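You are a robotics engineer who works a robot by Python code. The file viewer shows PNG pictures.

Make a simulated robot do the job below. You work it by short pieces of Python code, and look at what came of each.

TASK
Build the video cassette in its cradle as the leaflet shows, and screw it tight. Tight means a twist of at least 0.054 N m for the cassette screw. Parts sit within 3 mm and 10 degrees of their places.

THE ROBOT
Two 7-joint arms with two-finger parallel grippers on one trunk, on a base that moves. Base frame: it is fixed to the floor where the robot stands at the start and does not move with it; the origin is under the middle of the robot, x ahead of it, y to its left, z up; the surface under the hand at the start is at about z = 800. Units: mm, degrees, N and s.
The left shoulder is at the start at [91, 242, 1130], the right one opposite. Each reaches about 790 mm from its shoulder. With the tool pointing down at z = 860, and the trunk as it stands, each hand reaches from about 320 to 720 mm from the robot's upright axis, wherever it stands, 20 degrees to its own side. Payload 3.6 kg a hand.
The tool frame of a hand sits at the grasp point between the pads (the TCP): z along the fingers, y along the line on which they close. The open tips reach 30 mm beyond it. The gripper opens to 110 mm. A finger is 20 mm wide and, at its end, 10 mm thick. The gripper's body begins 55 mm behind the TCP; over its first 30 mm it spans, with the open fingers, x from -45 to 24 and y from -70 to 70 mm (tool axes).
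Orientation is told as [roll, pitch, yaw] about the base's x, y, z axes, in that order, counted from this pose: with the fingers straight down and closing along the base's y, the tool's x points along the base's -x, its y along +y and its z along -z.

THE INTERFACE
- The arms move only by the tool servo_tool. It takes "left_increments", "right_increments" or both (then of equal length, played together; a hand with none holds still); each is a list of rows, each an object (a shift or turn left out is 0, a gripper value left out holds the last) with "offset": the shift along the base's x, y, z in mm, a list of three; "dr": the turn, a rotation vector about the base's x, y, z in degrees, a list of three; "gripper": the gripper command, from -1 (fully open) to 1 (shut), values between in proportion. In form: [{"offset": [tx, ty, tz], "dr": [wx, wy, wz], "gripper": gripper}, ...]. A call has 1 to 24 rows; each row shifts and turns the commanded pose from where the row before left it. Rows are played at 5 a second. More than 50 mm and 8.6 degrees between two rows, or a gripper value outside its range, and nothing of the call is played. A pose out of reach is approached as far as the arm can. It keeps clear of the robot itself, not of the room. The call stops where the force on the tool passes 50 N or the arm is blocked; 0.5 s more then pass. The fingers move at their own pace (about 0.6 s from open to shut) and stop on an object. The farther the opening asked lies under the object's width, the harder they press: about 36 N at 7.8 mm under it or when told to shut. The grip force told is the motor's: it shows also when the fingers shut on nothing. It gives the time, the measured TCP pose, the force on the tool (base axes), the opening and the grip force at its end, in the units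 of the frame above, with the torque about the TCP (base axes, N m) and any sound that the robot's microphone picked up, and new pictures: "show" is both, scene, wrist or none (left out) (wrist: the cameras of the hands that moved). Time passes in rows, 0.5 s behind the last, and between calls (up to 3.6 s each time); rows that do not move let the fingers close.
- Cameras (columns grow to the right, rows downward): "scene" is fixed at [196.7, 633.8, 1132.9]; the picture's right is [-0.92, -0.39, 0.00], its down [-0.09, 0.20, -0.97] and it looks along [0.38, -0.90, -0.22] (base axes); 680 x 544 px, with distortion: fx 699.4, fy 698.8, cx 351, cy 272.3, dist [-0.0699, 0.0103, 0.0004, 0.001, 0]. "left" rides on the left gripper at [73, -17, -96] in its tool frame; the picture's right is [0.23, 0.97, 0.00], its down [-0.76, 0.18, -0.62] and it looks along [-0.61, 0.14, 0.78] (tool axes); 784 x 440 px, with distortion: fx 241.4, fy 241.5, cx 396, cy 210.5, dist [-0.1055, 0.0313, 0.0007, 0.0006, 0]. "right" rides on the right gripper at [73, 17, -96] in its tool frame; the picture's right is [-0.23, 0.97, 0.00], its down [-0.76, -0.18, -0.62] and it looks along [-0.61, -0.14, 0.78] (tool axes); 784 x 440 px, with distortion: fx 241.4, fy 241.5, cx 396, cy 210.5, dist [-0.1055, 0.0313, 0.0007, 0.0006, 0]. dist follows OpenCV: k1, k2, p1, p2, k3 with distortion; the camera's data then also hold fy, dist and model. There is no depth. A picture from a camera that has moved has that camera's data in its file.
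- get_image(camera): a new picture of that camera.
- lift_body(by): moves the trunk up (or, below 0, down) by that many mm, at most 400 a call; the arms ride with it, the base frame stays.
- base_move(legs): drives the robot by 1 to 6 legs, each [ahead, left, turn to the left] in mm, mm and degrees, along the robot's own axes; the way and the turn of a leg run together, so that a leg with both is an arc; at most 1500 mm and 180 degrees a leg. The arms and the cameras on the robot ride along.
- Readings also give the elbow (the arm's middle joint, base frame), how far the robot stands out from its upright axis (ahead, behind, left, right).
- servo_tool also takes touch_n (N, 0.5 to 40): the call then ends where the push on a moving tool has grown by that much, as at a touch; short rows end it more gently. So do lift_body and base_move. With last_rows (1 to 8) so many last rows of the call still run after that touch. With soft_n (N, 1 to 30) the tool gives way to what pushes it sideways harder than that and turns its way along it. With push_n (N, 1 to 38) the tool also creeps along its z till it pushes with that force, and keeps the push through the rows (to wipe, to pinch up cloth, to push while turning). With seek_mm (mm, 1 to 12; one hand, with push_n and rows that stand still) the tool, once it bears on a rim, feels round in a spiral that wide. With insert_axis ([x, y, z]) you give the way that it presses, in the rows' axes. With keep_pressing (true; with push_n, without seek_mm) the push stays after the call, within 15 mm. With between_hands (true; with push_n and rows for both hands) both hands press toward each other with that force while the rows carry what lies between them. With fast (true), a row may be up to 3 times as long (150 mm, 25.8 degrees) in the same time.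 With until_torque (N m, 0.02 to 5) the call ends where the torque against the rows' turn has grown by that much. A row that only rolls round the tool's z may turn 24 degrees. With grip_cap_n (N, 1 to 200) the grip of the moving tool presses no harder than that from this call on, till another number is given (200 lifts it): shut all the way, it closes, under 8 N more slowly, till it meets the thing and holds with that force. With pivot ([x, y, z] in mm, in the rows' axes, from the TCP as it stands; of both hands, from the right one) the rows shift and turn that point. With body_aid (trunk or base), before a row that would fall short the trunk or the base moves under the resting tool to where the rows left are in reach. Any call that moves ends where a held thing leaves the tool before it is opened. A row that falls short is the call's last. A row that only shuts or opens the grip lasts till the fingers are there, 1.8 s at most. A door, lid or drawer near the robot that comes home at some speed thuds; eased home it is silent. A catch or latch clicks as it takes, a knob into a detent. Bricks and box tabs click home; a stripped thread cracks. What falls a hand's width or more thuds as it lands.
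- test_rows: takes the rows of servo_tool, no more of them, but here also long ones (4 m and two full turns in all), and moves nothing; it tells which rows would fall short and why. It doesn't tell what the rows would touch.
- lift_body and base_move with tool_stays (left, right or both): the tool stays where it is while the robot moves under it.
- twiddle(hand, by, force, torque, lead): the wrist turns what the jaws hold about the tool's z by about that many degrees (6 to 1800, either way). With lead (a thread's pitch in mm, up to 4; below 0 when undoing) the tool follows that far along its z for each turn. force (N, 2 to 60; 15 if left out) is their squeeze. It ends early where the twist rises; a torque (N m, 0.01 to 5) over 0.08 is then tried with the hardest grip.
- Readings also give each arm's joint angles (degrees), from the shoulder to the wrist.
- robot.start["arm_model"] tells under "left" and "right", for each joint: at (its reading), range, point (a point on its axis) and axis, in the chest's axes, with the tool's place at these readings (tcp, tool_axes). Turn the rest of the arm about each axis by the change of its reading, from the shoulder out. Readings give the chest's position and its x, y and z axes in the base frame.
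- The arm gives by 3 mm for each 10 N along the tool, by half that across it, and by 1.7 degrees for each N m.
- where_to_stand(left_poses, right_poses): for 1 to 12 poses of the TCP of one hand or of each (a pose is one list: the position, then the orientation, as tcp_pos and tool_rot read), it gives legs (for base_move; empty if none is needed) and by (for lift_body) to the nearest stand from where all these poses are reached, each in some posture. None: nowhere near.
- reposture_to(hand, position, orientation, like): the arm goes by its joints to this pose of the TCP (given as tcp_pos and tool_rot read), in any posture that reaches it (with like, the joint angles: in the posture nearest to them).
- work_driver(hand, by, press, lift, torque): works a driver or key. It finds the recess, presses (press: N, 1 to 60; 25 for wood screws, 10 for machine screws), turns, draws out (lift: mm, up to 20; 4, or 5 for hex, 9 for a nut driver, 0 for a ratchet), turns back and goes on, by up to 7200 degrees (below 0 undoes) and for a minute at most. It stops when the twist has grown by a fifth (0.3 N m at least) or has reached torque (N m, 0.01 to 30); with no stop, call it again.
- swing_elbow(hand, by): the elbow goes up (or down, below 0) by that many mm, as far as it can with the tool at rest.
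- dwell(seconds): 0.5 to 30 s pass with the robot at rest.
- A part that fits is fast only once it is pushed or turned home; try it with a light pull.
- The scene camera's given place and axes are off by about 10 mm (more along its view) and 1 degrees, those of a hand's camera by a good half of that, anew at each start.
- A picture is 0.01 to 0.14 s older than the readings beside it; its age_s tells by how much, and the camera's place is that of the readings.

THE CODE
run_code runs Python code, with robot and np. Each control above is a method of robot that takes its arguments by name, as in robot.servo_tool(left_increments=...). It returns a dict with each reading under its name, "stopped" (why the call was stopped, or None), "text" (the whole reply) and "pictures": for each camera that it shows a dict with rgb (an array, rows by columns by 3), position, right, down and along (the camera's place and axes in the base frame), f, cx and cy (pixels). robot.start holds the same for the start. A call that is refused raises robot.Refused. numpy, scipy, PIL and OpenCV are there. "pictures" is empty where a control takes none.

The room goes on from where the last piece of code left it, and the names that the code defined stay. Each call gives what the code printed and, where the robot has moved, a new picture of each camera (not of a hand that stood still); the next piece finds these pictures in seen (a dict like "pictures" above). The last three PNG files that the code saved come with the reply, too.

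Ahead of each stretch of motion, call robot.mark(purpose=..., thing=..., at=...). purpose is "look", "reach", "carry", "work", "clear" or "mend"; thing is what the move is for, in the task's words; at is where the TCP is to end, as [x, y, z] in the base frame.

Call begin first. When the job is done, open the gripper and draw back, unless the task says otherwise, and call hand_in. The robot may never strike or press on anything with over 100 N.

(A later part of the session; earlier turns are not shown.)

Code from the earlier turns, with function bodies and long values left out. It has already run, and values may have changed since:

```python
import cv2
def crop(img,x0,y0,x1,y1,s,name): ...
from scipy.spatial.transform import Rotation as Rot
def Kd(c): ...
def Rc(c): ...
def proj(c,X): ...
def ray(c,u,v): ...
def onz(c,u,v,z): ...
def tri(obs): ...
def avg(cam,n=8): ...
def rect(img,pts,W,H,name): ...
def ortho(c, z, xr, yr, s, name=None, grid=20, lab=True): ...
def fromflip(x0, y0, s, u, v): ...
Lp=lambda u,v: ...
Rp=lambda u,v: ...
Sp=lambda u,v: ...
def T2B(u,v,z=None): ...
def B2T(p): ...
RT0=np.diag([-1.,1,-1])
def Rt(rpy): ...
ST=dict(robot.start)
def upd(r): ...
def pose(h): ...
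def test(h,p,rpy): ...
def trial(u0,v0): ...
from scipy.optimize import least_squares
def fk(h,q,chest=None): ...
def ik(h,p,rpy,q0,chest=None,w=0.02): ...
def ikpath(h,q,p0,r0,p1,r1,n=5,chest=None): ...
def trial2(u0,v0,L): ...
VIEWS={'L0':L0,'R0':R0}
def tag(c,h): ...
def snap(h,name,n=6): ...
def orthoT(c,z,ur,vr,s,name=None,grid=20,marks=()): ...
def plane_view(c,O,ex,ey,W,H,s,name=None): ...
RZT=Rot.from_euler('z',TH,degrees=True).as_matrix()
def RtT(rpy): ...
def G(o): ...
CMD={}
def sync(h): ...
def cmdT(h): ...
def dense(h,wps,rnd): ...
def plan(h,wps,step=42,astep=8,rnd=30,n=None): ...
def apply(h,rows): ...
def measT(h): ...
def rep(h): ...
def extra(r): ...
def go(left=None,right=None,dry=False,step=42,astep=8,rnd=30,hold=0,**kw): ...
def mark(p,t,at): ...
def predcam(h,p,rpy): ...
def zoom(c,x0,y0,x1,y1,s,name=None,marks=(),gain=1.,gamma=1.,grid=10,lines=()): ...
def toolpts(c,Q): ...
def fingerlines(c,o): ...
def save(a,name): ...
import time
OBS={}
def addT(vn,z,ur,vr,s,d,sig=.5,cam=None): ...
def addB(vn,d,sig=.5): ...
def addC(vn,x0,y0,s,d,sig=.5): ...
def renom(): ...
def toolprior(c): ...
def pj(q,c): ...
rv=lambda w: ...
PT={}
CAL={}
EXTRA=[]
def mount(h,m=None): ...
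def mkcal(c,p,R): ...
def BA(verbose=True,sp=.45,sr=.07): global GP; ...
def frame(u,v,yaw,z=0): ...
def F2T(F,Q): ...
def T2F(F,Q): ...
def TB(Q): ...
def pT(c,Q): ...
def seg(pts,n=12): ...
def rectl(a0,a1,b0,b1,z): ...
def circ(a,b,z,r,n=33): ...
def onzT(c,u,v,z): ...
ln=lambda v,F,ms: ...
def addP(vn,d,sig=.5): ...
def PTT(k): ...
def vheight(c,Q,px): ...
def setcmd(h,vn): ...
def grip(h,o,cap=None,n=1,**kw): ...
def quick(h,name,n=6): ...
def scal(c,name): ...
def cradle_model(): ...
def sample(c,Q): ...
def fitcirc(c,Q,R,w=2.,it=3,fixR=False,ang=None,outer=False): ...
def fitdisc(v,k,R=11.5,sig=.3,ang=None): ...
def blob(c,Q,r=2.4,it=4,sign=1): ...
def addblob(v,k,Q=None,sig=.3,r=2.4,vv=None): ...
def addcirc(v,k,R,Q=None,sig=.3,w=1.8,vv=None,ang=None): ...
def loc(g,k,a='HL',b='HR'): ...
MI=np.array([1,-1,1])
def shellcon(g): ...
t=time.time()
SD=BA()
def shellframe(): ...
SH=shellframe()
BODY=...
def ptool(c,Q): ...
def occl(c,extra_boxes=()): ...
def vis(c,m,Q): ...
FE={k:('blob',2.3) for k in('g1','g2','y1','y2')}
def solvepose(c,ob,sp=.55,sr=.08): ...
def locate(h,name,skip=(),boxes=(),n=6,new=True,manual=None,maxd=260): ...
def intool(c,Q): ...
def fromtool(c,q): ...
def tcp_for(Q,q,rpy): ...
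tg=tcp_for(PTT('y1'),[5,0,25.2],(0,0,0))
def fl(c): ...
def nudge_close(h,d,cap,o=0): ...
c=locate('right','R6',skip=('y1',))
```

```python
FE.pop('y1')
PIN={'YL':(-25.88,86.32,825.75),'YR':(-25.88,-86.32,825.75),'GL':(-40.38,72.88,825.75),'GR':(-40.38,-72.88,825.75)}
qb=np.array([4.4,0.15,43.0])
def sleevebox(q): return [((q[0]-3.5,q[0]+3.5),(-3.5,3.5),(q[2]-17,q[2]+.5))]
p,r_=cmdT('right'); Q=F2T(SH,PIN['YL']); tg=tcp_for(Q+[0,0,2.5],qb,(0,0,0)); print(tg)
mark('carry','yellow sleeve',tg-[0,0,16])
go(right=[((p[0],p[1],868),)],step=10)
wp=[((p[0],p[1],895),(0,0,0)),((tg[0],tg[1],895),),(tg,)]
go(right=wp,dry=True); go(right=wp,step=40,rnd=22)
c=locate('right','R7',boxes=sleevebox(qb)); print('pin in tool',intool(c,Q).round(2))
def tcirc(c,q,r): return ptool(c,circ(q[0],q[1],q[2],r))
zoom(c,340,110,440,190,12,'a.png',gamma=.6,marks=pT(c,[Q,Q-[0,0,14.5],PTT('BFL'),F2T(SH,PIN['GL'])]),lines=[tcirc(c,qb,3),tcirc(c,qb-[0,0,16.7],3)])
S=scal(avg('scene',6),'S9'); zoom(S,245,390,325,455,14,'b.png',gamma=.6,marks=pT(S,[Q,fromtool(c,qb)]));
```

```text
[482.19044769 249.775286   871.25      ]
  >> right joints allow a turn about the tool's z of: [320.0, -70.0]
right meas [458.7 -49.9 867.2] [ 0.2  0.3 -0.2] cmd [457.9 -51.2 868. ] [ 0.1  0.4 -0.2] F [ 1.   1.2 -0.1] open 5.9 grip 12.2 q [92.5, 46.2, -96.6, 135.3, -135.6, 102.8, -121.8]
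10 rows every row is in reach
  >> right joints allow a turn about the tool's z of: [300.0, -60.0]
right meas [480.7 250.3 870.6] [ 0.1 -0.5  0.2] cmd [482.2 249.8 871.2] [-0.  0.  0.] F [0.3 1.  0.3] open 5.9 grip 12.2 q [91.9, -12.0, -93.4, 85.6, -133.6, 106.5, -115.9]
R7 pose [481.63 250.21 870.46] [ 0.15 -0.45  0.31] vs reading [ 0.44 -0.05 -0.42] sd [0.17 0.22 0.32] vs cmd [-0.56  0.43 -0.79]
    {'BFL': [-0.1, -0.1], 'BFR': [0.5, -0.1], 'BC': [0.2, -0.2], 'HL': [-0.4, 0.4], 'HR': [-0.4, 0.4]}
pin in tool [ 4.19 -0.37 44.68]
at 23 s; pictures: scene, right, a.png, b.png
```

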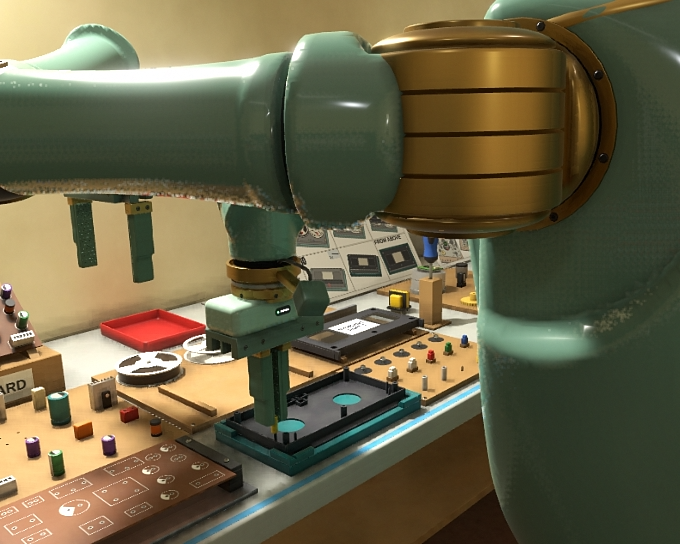

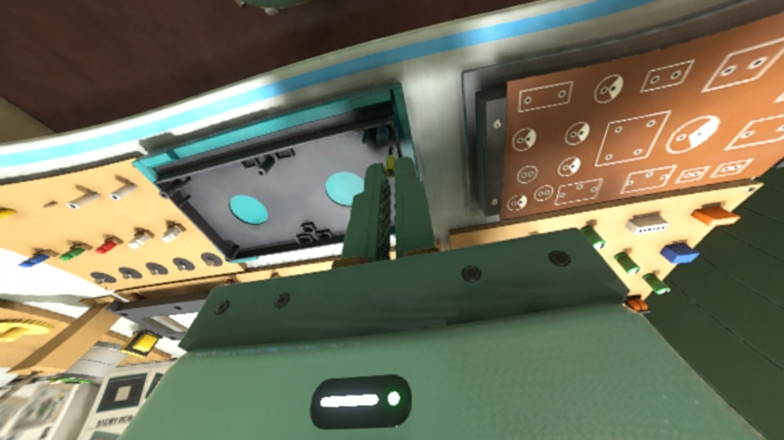

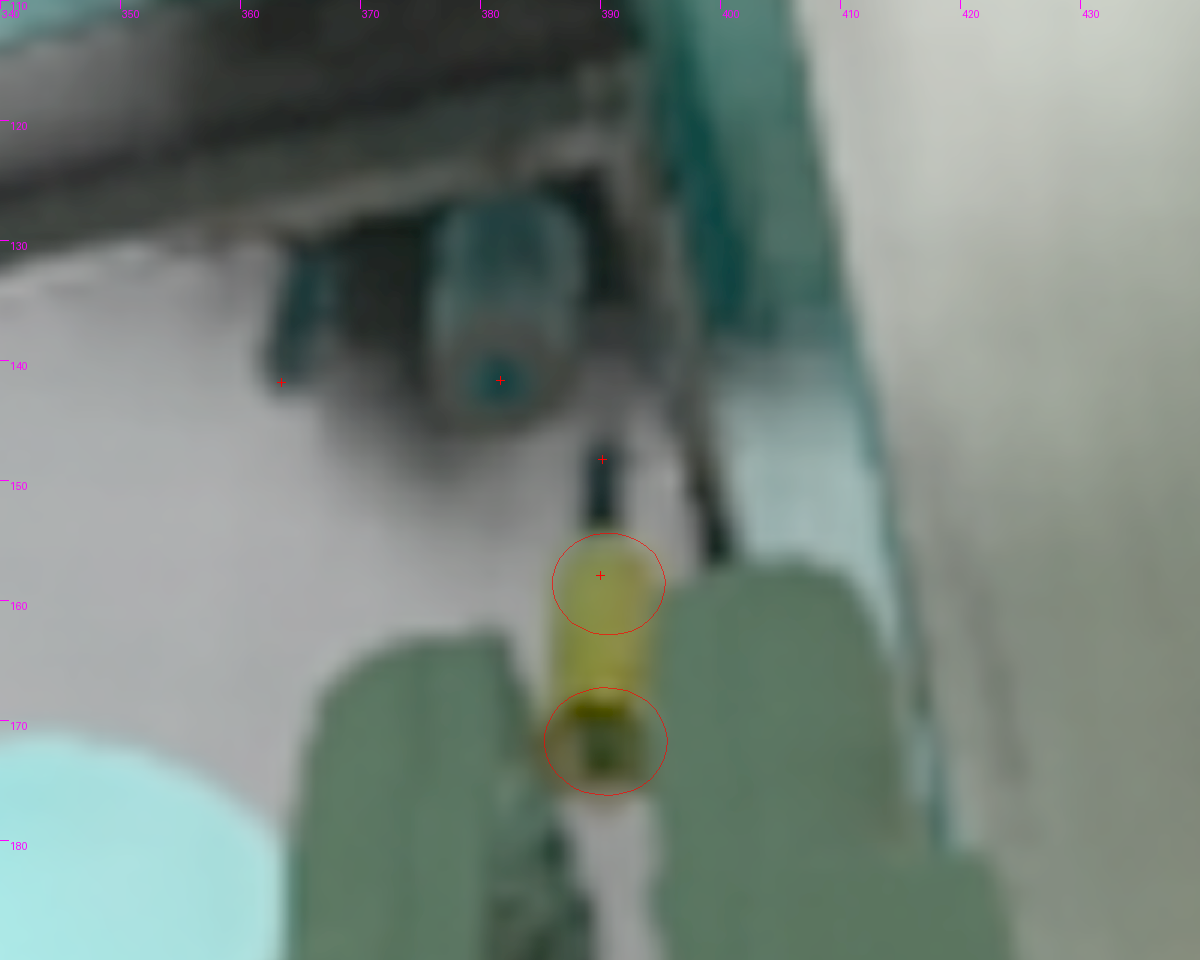

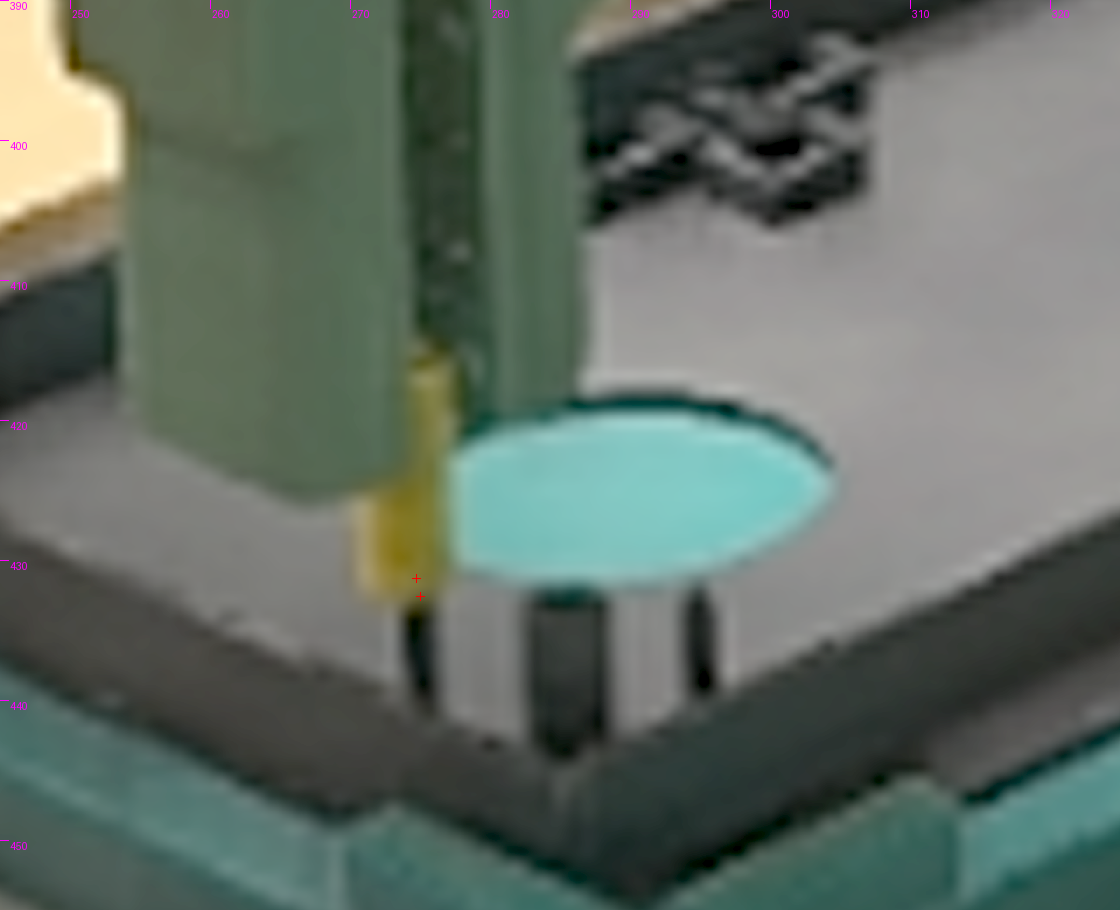

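```python
def insert(h,dxy,dz,touch=4,step=3,first=1.0):
    n=int(np.ceil((dz-first)/step))
    rows=[{'offset':[float(x) for x in TB([dxy[0],dxy[1],-first])]}]+[{'offset':[0,0,-(dz-first)/n]}]*n
    r=upd(robot.servo_tool(**{h+'_increments':rows},touch_n=touch)); apply(h,rows); extra(r)
    if r['stopped']: print('STOPPED',r['stopped'])
    rep(h); return r
insert('right',(-0.1,-0.5),15.6,first=.5)
c=locate('right','R8',boxes=sleevebox(qb)); print('pin base in tool',intool(c,Q-[0,0,14.5]).round(2))
zoom(c,340,110,440,190,9,'a.png',gamma=.6,marks=pT(c,[Q-[0,0,14.5],PTT('BFL'),F2T(SH,PIN['GL'])]),lines=[tcirc(c,qb,3),tcirc(c,qb-[0,0,16.7],3)])
S=scal(avg('scene',6),'S9'); zoom(S,245,400,325,455,11,'b.png',gamma=.6,marks=pT(S,[Q,fromtool(c,qb)]));
```

```text
>> right joints allow a turn about the tool's z of: [300.0, -60.0]
right meas [481.4 250.2 855.6] [ 0.1 -0.5  0.2] cmd [481.5 249.7 854.9] [ 0.1 -0.5  0.3] F [0.2 0.8 0.7] open 5.9 grip 12.5 q [90.3, -12.0, -94.8, 85.0, -134.3, 104.9, -115.4]
R8 pose [481.34 249.74 855.12] [ 0.13 -0.47  0.19] vs reading [ 0.35  0.33 -0.81] sd [0.2  0.35 0.34] vs cmd [-0.19  0.04  0.25]
    {'BFR': [0.5, -0.3], 'BC': [0.2, -0.4], 'HL': [-0.5, 0.3], 'HR': [-0.2, 0.4]}
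pin base in tool [ 3.91  0.09 43.84]
at 25 s; pictures: scene, right, a.png, b.png
```

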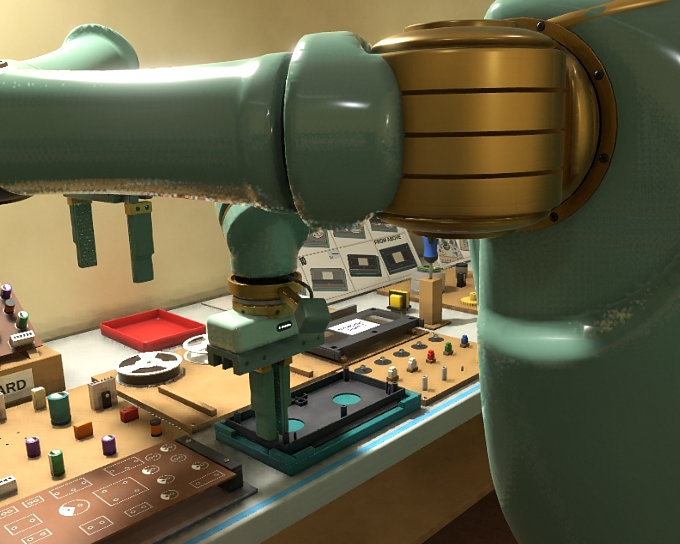

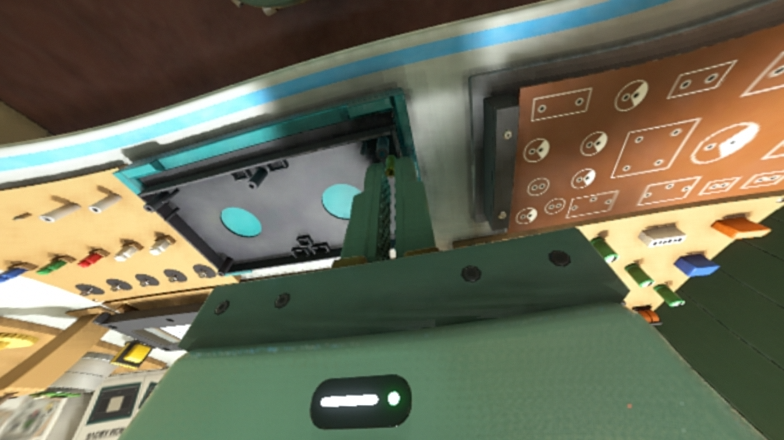

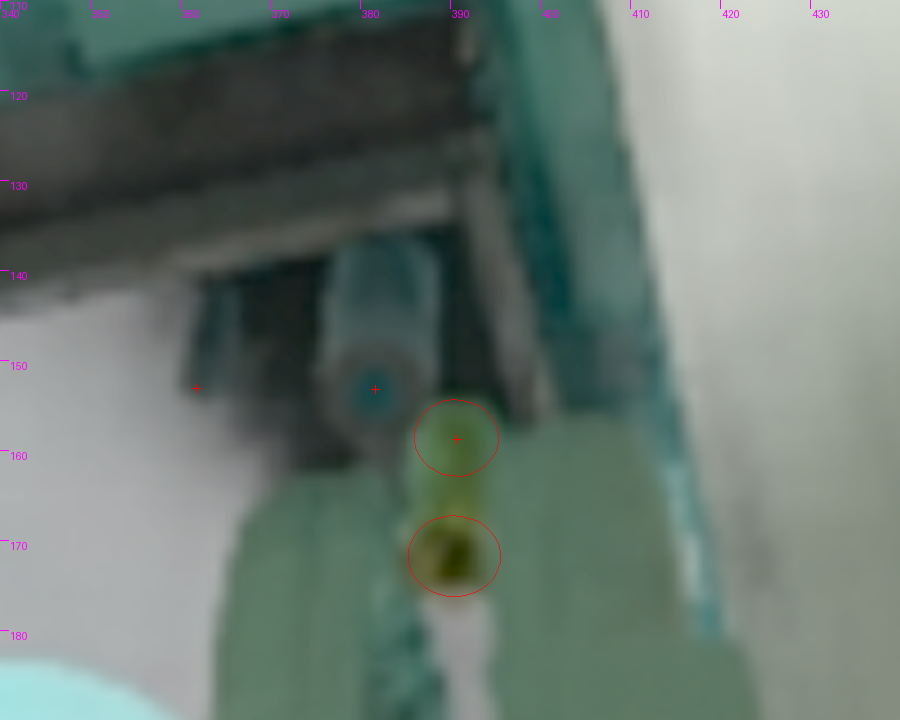

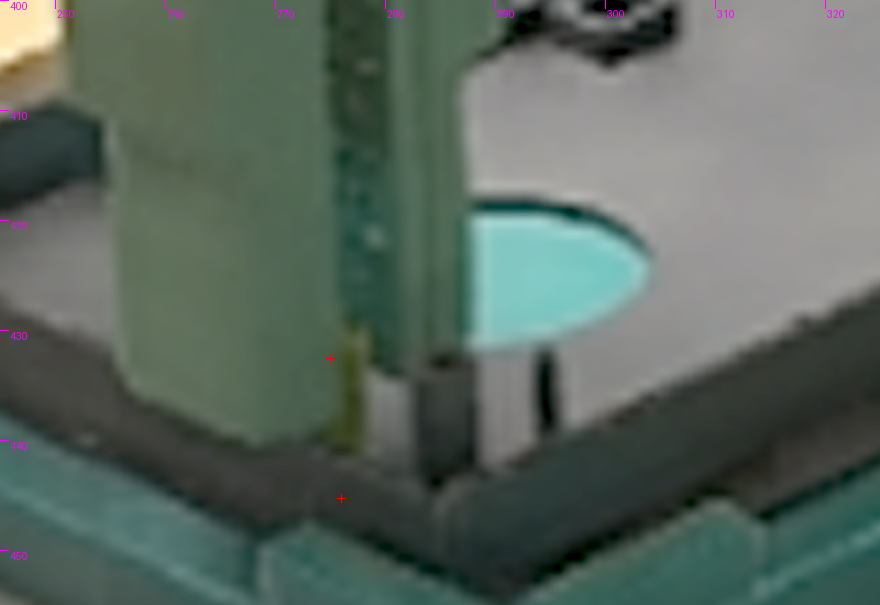

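```python
def release_go(h,o,wps,thing,nextthing,**kw):
    p,r_=cmdT(h); mark('clear',thing,wps[0][0])
    r=upd(robot.servo_tool(**{h+'_increments':[{'gripper':G(o)}]})); extra(r)
    mark('reach',nextthing,wps[-1][0]); return go(**{h:wps},**kw)
p,r_=cmdT('right'); tg=tcp_for(PTT('y2'),[5,0,25.0],(0,0,0))
release_go('right',14,[((p[0],p[1],890),),((tg[0],tg[1],890),(0,0,0),16),(tg,)],'yellow sleeve','yellow sleeve',rnd=22)
c=locate('right','R9'); print('y2 in tool',intool(c,PTT('y2')).round(2))
S=scal(avg('scene',6),'S9'); zoom(S,245,410,325,455,11,'b.png',gamma=.6,marks=pT(S,[Q+[0,0,2.25]]));
```

```text
>> right joints allow a turn about the tool's z of: [300.0, -60.0]
  >> right joints allow a turn about the tool's z of: [320.0, -70.0]
right meas [457.8 -92.3 848.3] [-0.1  0.  -0.2] cmd [457.6 -90.8 847.7] [-0.  0.  0.] F [0.5 0.6 0.2] open 16.2 grip 0.0 q [91.4, 54.7, -99.9, 136.3, -137.4, 98.6, -126.5]
R9 pose [457.01 -92.49 848.57] [-0.08  0.08 -0.17] vs reading [-1.13 -0.09 -0.13] sd [0.23 0.15 0.25] vs cmd [-0.58 -1.71  0.91]
    {'g1': [0.2, 0.1], 'g2': [0.1, 0.0], 'y2': [-0.7, -0.4], 'BBR': [0.1, -0.1], 'BFR': [-0.1, -0.1]}
y2 in tool [ 4.39  1.73 25.91]
at 28 s; pictures: scene, right, b.png
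```

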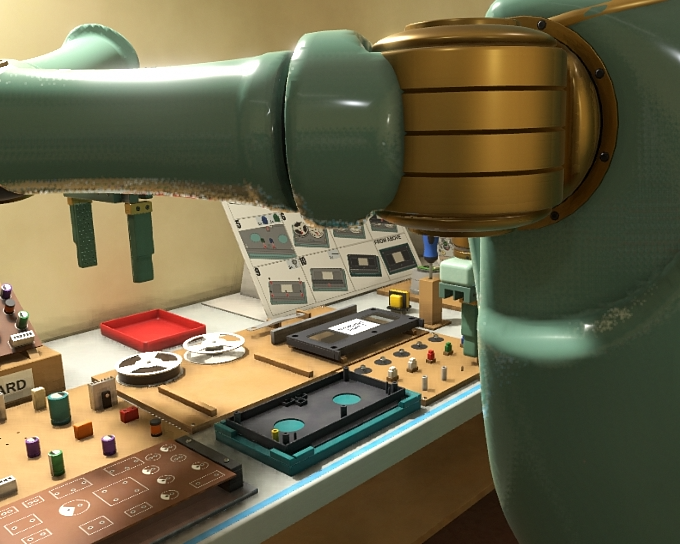

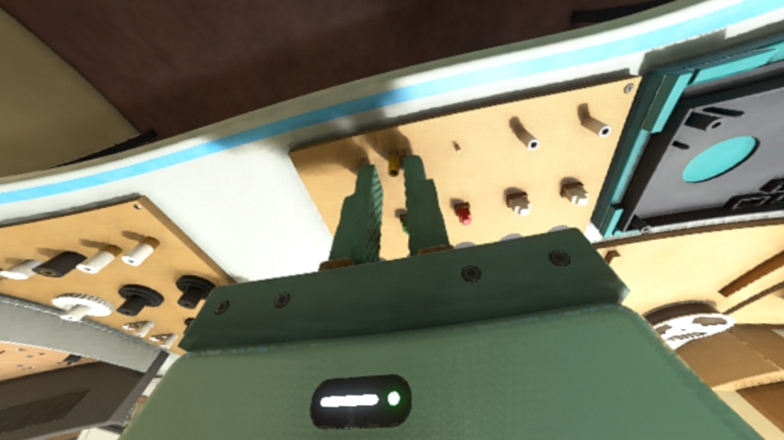

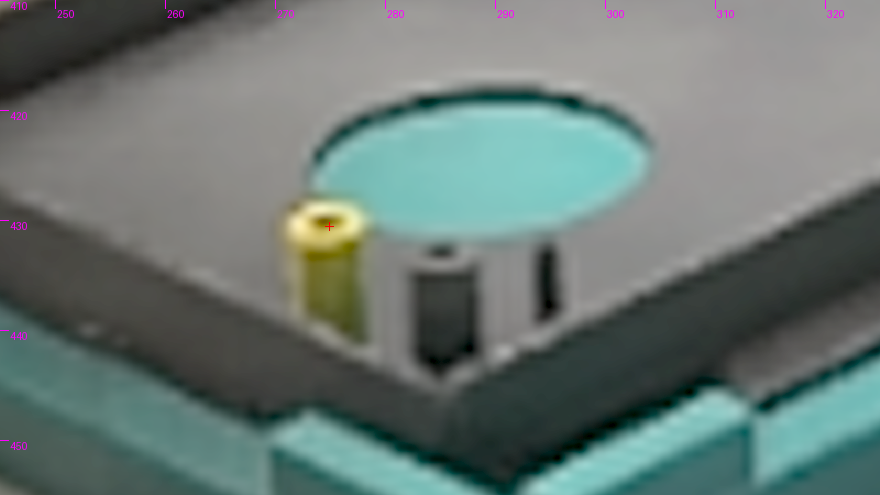

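```python
nudge_close('right',[0.3,1.8,-0.5],12)
c=locate('right','R10',skip=('y2',)); q=intool(c,PTT('y2')); print('y2 in tool',q.round(2))
FE.pop('y2')
qb=np.array([q[0],0.1,q[2]+16.7])
def carry_sleeve(pin,yaw,thing,name):
    global Q
    p,r_=cmdT('right'); Q=F2T(SH,PIN[pin]); tg=tcp_for(Q+[0,0,2.5],qb,(0,0,yaw)); print(tg)
    mark('carry',thing,tg-[0,0,16])
    wp=[((p[0],p[1],p[2]+10),),((p[0],p[1],897),(0,0,r_[2])),((tg[0],tg[1],897),(0,0,yaw)),(tg,)]
    go(right=wp,step=36,rnd=20)
    c=locate('right',name,boxes=sleevebox(qb)); print('pin in tool',intool(c,Q).round(2),'qb',qb.round(2),'move by',(Q-fromtool(c,qb)).round(2))
    zoom(c,345,115,435,195,10,'a.png',gamma=.6,marks=pT(c,[Q,Q-[0,0,14.5]]+[PTT(k) for k in('BFL','BFR')]),lines=[tcirc(c,qb,3),tcirc(c,qb-[0,0,16.7],3)])
    S=scal(avg('scene',6),'S9'); u,v=pT(S,Q)[0]; zoom(S,int(u)-30,int(v)-30,int(u)+30,int(v)+20,14,'b.png',gamma=.6,marks=pT(S,[Q,fromtool(c,qb)]))
    return c
if 4<ST['right_opening']<7.5: c=carry_sleeve('YR',0,'yellow sleeve','R11')
```

```text
>> right joints allow a turn about the tool's z of: [320.0, -70.0]
right meas [458.3 -89.7 848.3] [ 0.  -0.1 -0.2] cmd [457.3 -90.7 848.1] [-0.1  0.1 -0.2] F [-1.3 -0.9 -0.1] open 5.7 grip 12.3 q [91.2, 54.3, -99.9, 136.1, -137.6, 98.4, -126.2]
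R10 pose [457.9  -90.52 847.78] [-0.01 -0.02 -0.18] vs reading [ 0.1  -0.01 -0.2 ] sd [0.26 0.18 0.3 ] vs cmd [ 0.59  0.17 -0.29]
    {'g1': [0.1, 0.2], 'g2': [-0.1, 0.1], 'BBR': [-0.1, -0.2], 'BFR': [-0.2, 0.1], 'HR': [0.3, -0.3]}
y2 in tool [ 5.32 -0.27 25.11]
[480.06753937  77.2121158  870.06317963]
  >> right joints allow a turn about the tool's z of: [310.0, -70.0]
right meas [478.2  76.6 869.1] [ 0.  -0.1  0.1] cmd [480.1  77.2 870.1] [ 0.  0. -0.] F [-0.2  0.9  2. ] open 5.9 grip 12.8 q [92.0, 20.0, -94.6, 118.6, -135.3, 106.0, -114.6]
R11 pose [478.2   76.12 868.41] [-0.08 -0.05  0.18] vs reading [-0.58 -0.07 -0.82] sd [0.12 0.14 0.16] vs cmd [-1.87 -1.09 -1.65]
    {'g1': [-0.1, 0.1], 'g2': [-0.3, -0.1], 'BBL': [-0.1, -0.1], 'BFL': [-0.4, -0.1], 'BFR': [0.6, -0.6], 'BC': [-0.0, -0.2], 'd2': [0.2, -0.2], 'HL': [0.8, 0.4], 'HR': [0.3, 0.7]}
pin in tool [ 3.48  1.26 42.65] qb [ 5.32  0.1  41.81] move by [ 1.83  1.16 -0.84]
at 32 s; pictures: scene, right, a.png, b.png
```

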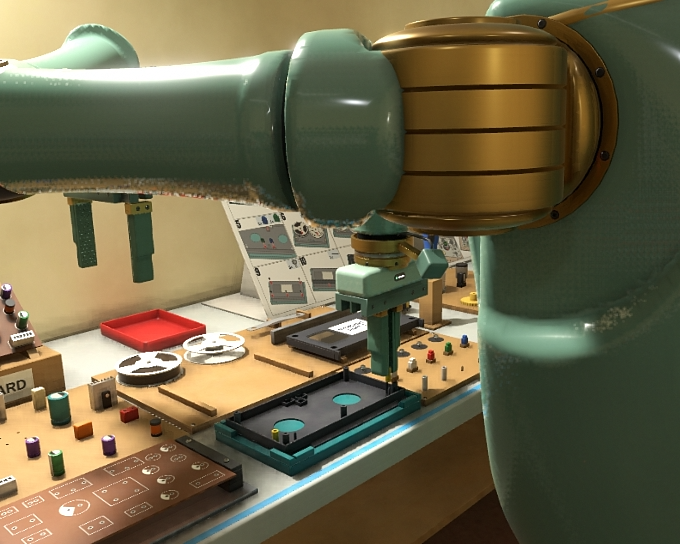

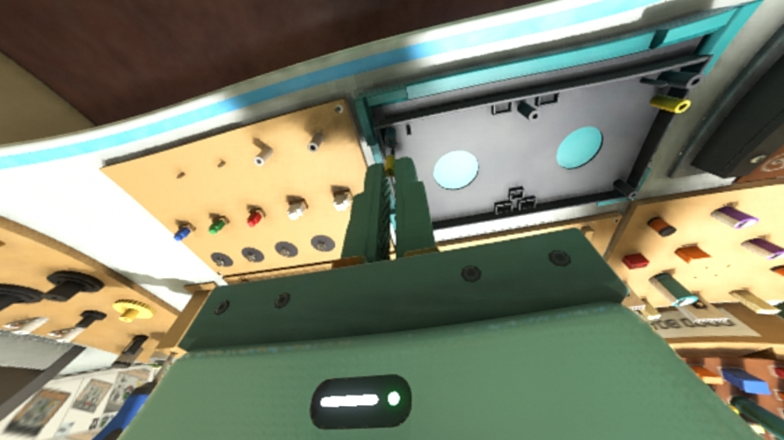

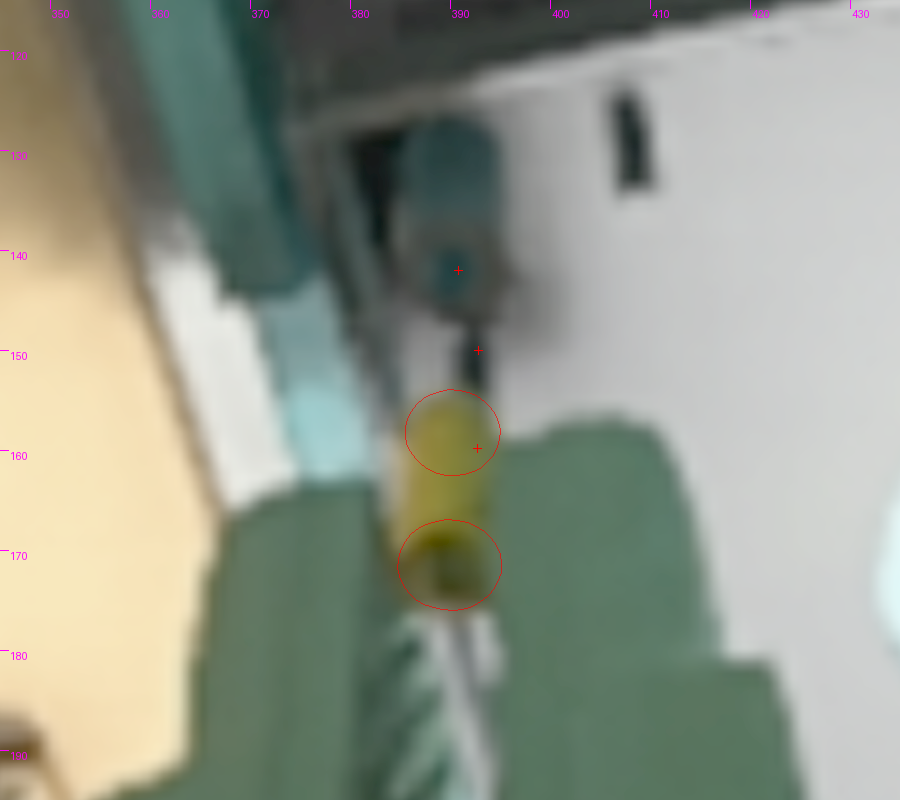

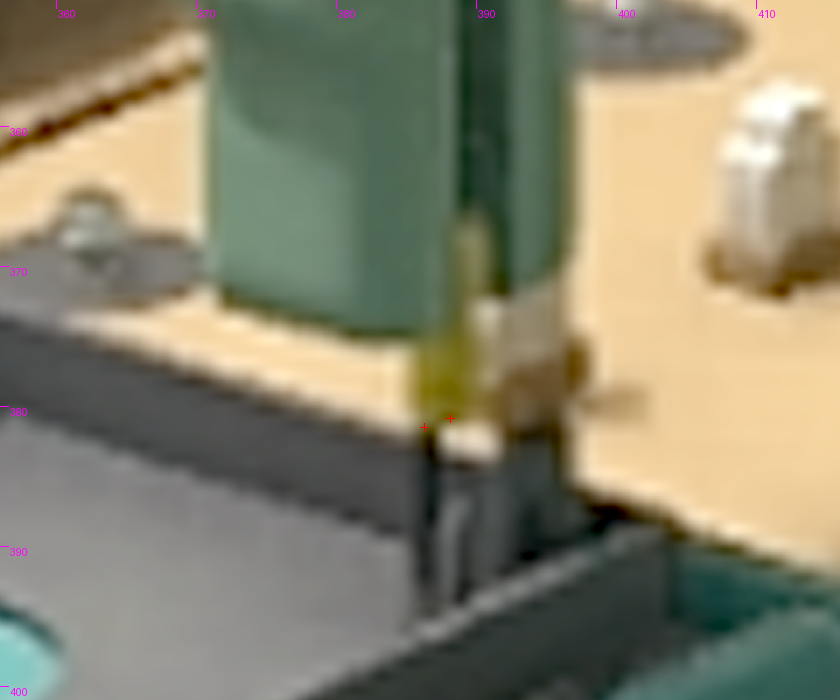

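```python
def insert(h,dxy,dz,touch=4,step=3,first=0.0,wait=True):
    n=int(np.ceil((dz-first)/step))
    rows=[{'offset':[float(x) for x in TB([dxy[0],dxy[1],-first])]}]+[{'offset':[0,0,-(dz-first)/n]}]*n
    r=upd(robot.servo_tool(**{h+'_increments':rows},touch_n=touch)); apply(h,rows); extra(r)
    if r['stopped']: print('STOPPED',r['stopped'])
    rep(h); return r
def after_sleeve(name):
    c=locate('right',name,boxes=sleevebox(qb)); print('pin base in tool',intool(c,Q-[0,0,14.5]).round(2),'qb',qb.round(2))
    zoom(c,345,115,435,195,8,'a.png',gamma=.6,marks=pT(c,[Q-[0,0,14.5]]),lines=[tcirc(c,qb,3),tcirc(c,qb-[0,0,16.7],3)]); return c
insert('right',(1.8,1.15),14.7,touch=3)
c=after_sleeve('R12')
```

```text
>> right joints allow a turn about the tool's z of: [310.0, -70.0]
  >> stopped in row 6 (right hand): the force on the tool changed by as much as was asked; the commanded pose now lies on the row's line, as far along as the tool got
STOPPED stopped in row 6 (right hand): the force on the tool changed by as much as was asked; the commanded pose now lies on the row's line, as far along as the tool got
right meas [481.7  79.3 854.5] [-0.2  0.2  0.2] cmd [480.   77.3 853.7] [-0.1 -0.   0.2] F [-2.2 -0.1 -0.7] open 5.9 grip 12.7 q [90.7, 19.5, -95.8, 116.9, -136.1, 104.5, -114.7]
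R12 pose [480.86  78.05 854.07] [-0.21  0.18  0.28] vs reading [-0.54 -1.06 -0.68] sd [0.11 0.14 0.12] vs cmd [0.86 0.78 0.36]
    {'g1': [0.3, 0.1], 'g2': [-0.3, -0.2], 'BBL': [-0.2, 0.1], 'BFL': [-0.1, -0.5], 'BC': [-0.6, -0.5], 'd2': [0.2, 0.1], 'd3': [0.1, -0.0], 'HL': [0.6, 0.3], 'HR': [-0.4, 0.5]}
pin base in tool [ 5.99 -0.55 42.84] qb [ 5.32  0.1  41.81]
at 34 s; pictures: scene, right, a.png
```

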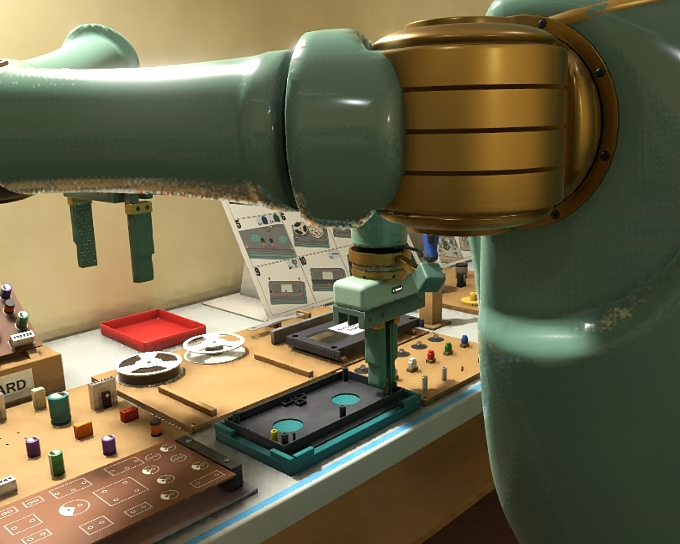

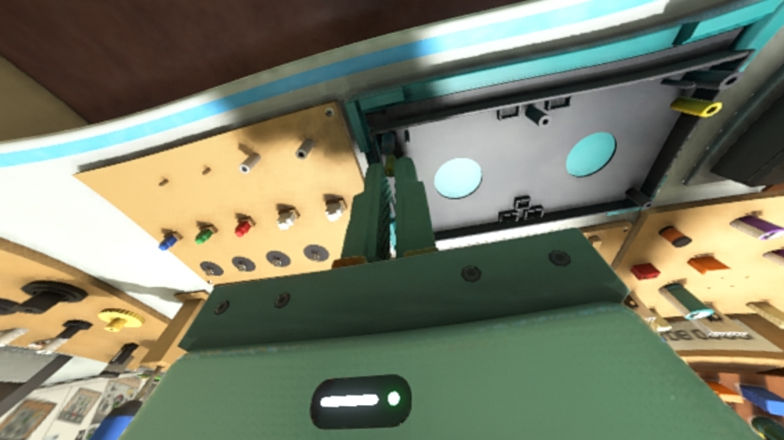

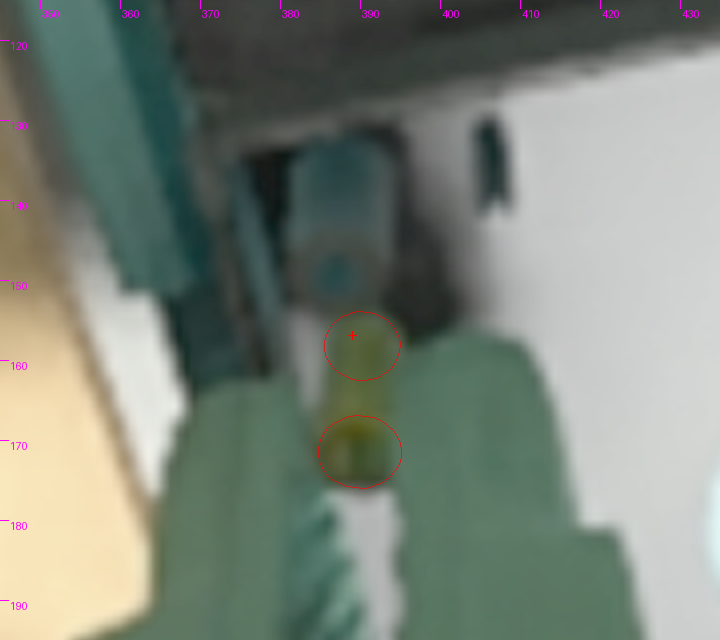

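```python
p,r_=cmdT('right'); tg=tcp_for(PTT('g1'),[6,0,25.0],(0,0,-90))
wp=[((p[0],p[1],885),(0,0,-12)),((tg[0],tg[1],885),(0,0,-84),16),(tg,(0,0,-90))]
wp=[((p[0],p[1],866),)]+wp
go(right=wp,dry=True)
release_go('right',14,wp,'yellow sleeve','grey sleeve',rnd=15)
c=locate('right','R13'); print('g1 in tool',intool(c,PTT('g1')).round(2))
S=scal(avg('scene',6),'S9'); zoom(S,355,360,425,410,11,'b.png',gamma=.6,marks=pT(S,[Q+[0,0,2.25]]));
```

```text
13 rows every row is in reach
  >> right joints allow a turn about the tool's z of: [310.0, -70.0]
  >> right joints allow a turn about the tool's z of: [210.0, -170.0]
right meas [454.8  26.  846.6] [ -0.1  -0.1 -90.1] cmd [455.   23.3 847.7] [  0.   0. -90.] F [-0.3 -0.1 -0.5] open 15.8 grip 0.1 q [79.5, 30.0, -87.8, 128.0, -149.3, 116.3, -32.0]
R13 pose [454.47  25.49 846.46] [-6.000e-02 -7.000e-02 -8.995e+01] vs reading [ 0.41 -0.1  -0.62] sd [0.11 0.13 0.24] vs cmd [-0.5   2.14 -1.2 ]
    {'g1': [0.3, -0.9], 'BBR': [-0.3, 0.4], 'BFR': [-0.2, 0.3], 'd1': [0.2, -0.4], 'd2': [0.3, -0.2], 'd3': [0.3, 0.2]}
g1 in tool [ 3.89  0.53 23.79]
at 38 s; pictures: scene, right, b.png
```

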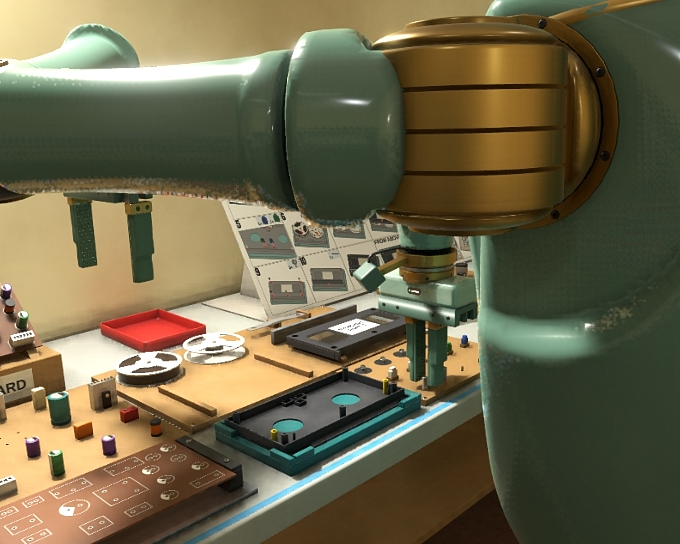

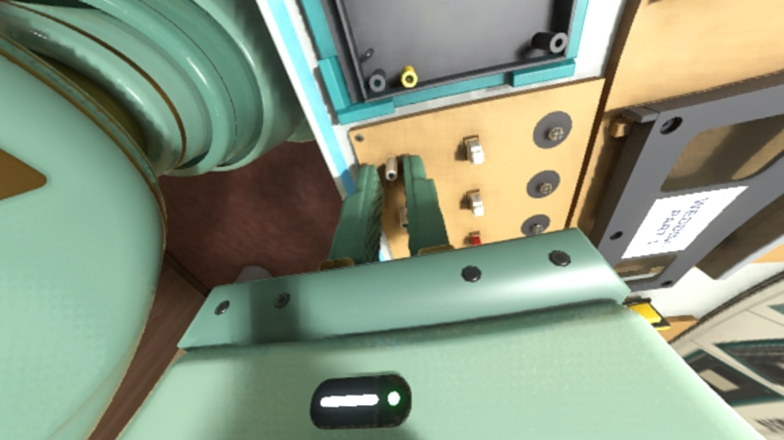

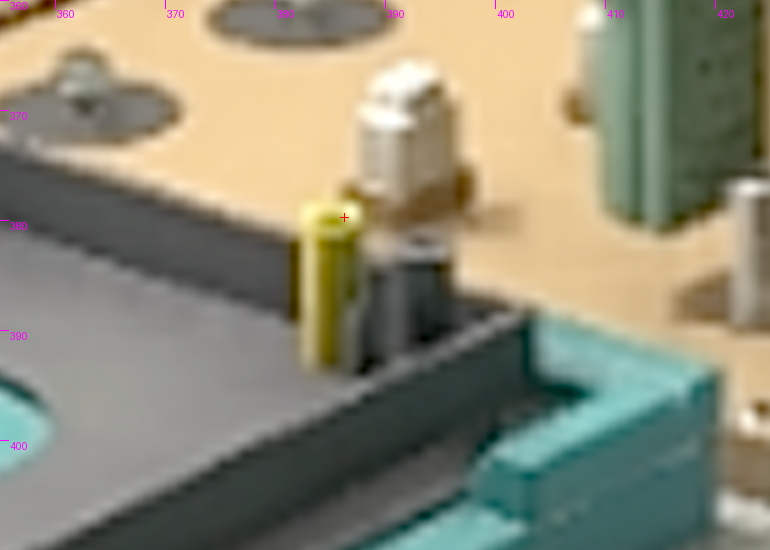

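```python
SHF=('BBL','BBR','BFL','BFR','BC','HL','HR'); BDF=('g1','g2','d1','d2','d3','d4','d5')
c=locate('right','R13',new=False,skip=SHF)
Qg=blob(c,PTT('g1'),2.3); print(Qg-PTT('g1'),intool(c,Qg))
d=Qg-fromtool(c,[6,0,25.2]); print(d)
nudge_close('right',d*.85,12)
c=locate('right','R14',skip=SHF+('g1',)); q=intool(c,Qg); print('g1 in tool',q.round(2))
qb=np.array([q[0],0.1,q[2]+16.7])
zoom(c,345,125,435,195,10,'a.png',gamma=.6,lines=[tcirc(c,qb,3),tcirc(c,qb-[0,0,16.7],3)]);
```

```text
R13 pose [454.64  25.92 846.6 ] [-8.000e-02 -8.000e-02 -9.004e+01] vs reading [ 0.58  0.33 -0.48] sd [0.15 0.23 0.3 ] vs cmd [0.16 0.43 0.14]
    {'g1': [0.2, -0.3], 'd1': [-0.1, 0.0], 'd2': [0.1, -0.0], 'd3': [0.0, 0.3]}
[-0.19207875 -0.16460543  0.        ] [ 3.29716131  0.17568858 23.93898113]
[ 0.17536367 -2.70117492  1.26462395]
  >> right joints allow a turn about the tool's z of: [210.0, -170.0]
right meas [454.6  23.  848.9] [  0.   -0.5 -90.5] cmd [454.8  23.6 847.7] [ -0.1  -0.1 -90. ] F [-2.2 -0.5  1.2] open 5.1 grip 11.6 q [79.9, 30.2, -87.8, 128.0, -149.0, 116.7, -31.9]
R14 pose [455.03  23.63 848.5 ] [-5.000e-02 -5.000e-01 -9.043e+01] vs reading [ 0.21  0.66 -0.45] sd [0.19 0.32 0.37] vs cmd [0.25 0.01 0.82]
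    {'d1': [-0.0, 0.0], 'd2': [-0.0, -0.3], 'd3': [0.0, 0.0]}
g1 in tool [ 5.77 -0.27 25.79]
at 39 s; pictures: scene, right, a.png
```

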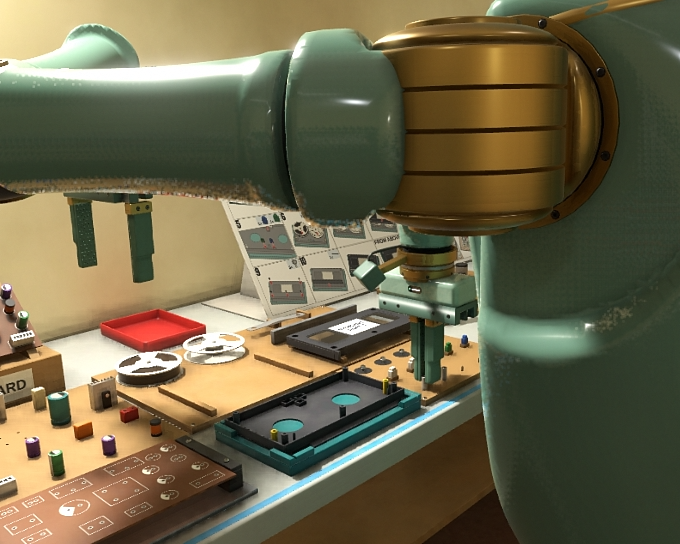

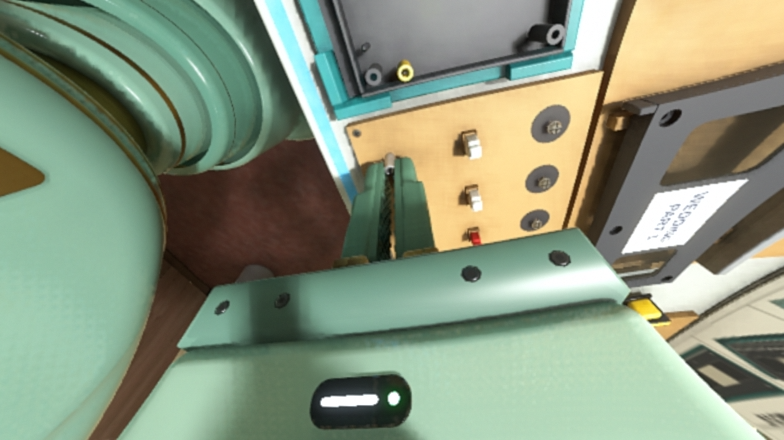

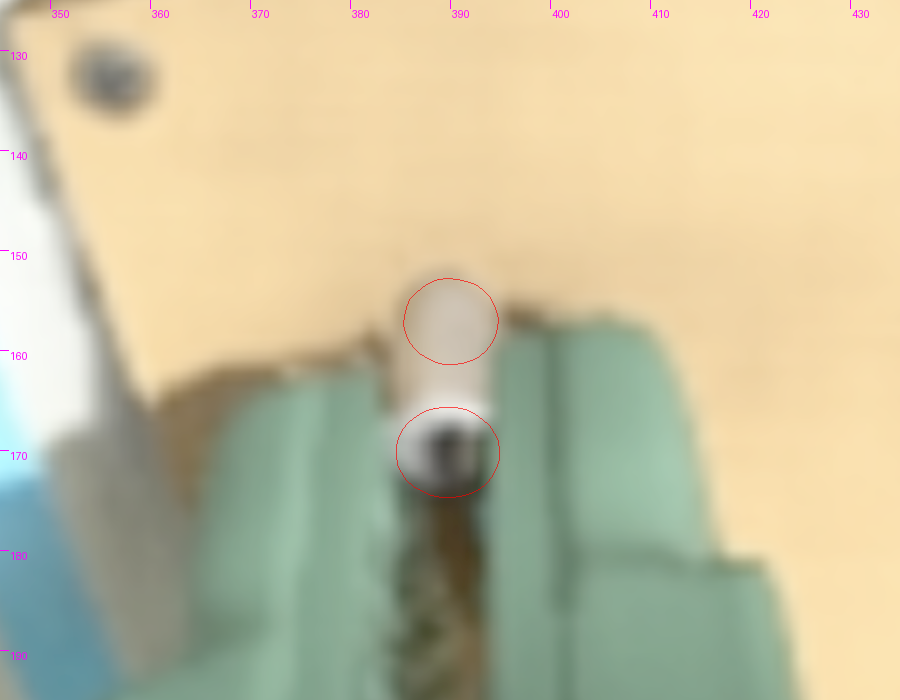

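```python
FE.pop('g1'); qb=np.array([6.0,0.0,42.5])
def solvepose(c,ob,sp=.7,sr=.08):
    p,R=toolprior(c); t,Rm=mount(c['hand']); X=np.array([TB(o[0]) for o in ob]); uv=np.array([o[1] for o in ob]); sg=np.array([o[2] for o in ob])[:,None]
    def f(d,raw=False):
        R_=rv(d[3:])@R; e=pj((X-(p+d[:3]+R_@t))@(Rm@R_.T).T,c)-uv
        if raw: return e
        e=e/sg; n=np.linalg.norm(e,axis=1,keepdims=True)+1e-9
        return np.r_[d/np.array([sp,sp,.5]+[sr]*3),(e*np.sqrt(4*np.log1p(n*n/4))/n).ravel()]
    s=least_squares(f,np.zeros(6)); d=s.x
    return mkcal(c,p+d[:3],rv(d[3:])@R),d,f(d,True),np.sqrt(np.diag(np.linalg.inv(s.jac.T@s.jac)))
def carry_sleeve(pin,yaw,thing,name):
    global Q
    p,r_=cmdT('right'); Q=F2T(SH,PIN[pin]); tg=tcp_for(Q+[0,0,3],qb,(0,0,yaw)); print(tg)
    mark('carry',thing,tg-[0,0,16])
    wp=[((p[0],p[1],p[2]+10),),((p[0],p[1],895),(0,0,r_[2])),((tg[0],tg[1],895),(0,0,yaw)),(tg,)]
    go(right=wp,step=36,rnd=20,hold=1)
    c=locate('right',name,boxes=sleevebox(qb),skip=BDF); print('pin in tool',intool(c,Q).round(2),'qb',qb.round(2),'move by',(Q-fromtool(c,qb)).round(2))
    zoom(c,345,115,435,195,10,'a.png',gamma=.6,marks=pT(c,[Q,Q-[0,0,14.5]]+[PTT(k) for k in('BFL','BFR')]),lines=[tcirc(c,qb,3),tcirc(c,qb-[0,0,16.7],3)])
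    S=scal(avg('scene',6),'S9'); u,v=pT(S,Q)[0]; zoom(S,int(u)-30,int(v)-30,int(u)+30,int(v)+20,14,'b.png',gamma=.6,marks=pT(S,[Q,fromtool(c,qb)]))
    return c
c=carry_sleeve('GL',-90,'grey sleeve','R15')
```

```text
[463.05576272 230.7430002  871.25      ]
  >> right joints allow a turn about the tool's z of: [210.0, -160.0]
right meas [463.  229.4 871.5] [  0.    0.4 -90. ] cmd [463.1 230.7 871.2] [  0.   0. -90.] F [-0.3 -0.3 -0.3] open 5.2 grip 12.0 q [85.9, -7.8, -88.9, 94.0, -143.4, 115.2, -27.1]
R15 pose [463.22 227.06 872.04] [ 2.000e-02  2.800e-01 -8.994e+01] vs reading [-0.17 -1.42  0.15] sd [0.15 0.21 0.36] vs cmd [ 0.16 -3.68  0.79]
    {'BBL': [-0.2, -0.1], 'BFL': [0.2, -0.0], 'HL': [0.1, 0.7]}
pin in tool [ 9.45 -0.17 46.34] qb [ 6.   0.  42.5] move by [-0.17  3.47 -3.82]
at 42 s; pictures: scene, right, a.png, b.png
```

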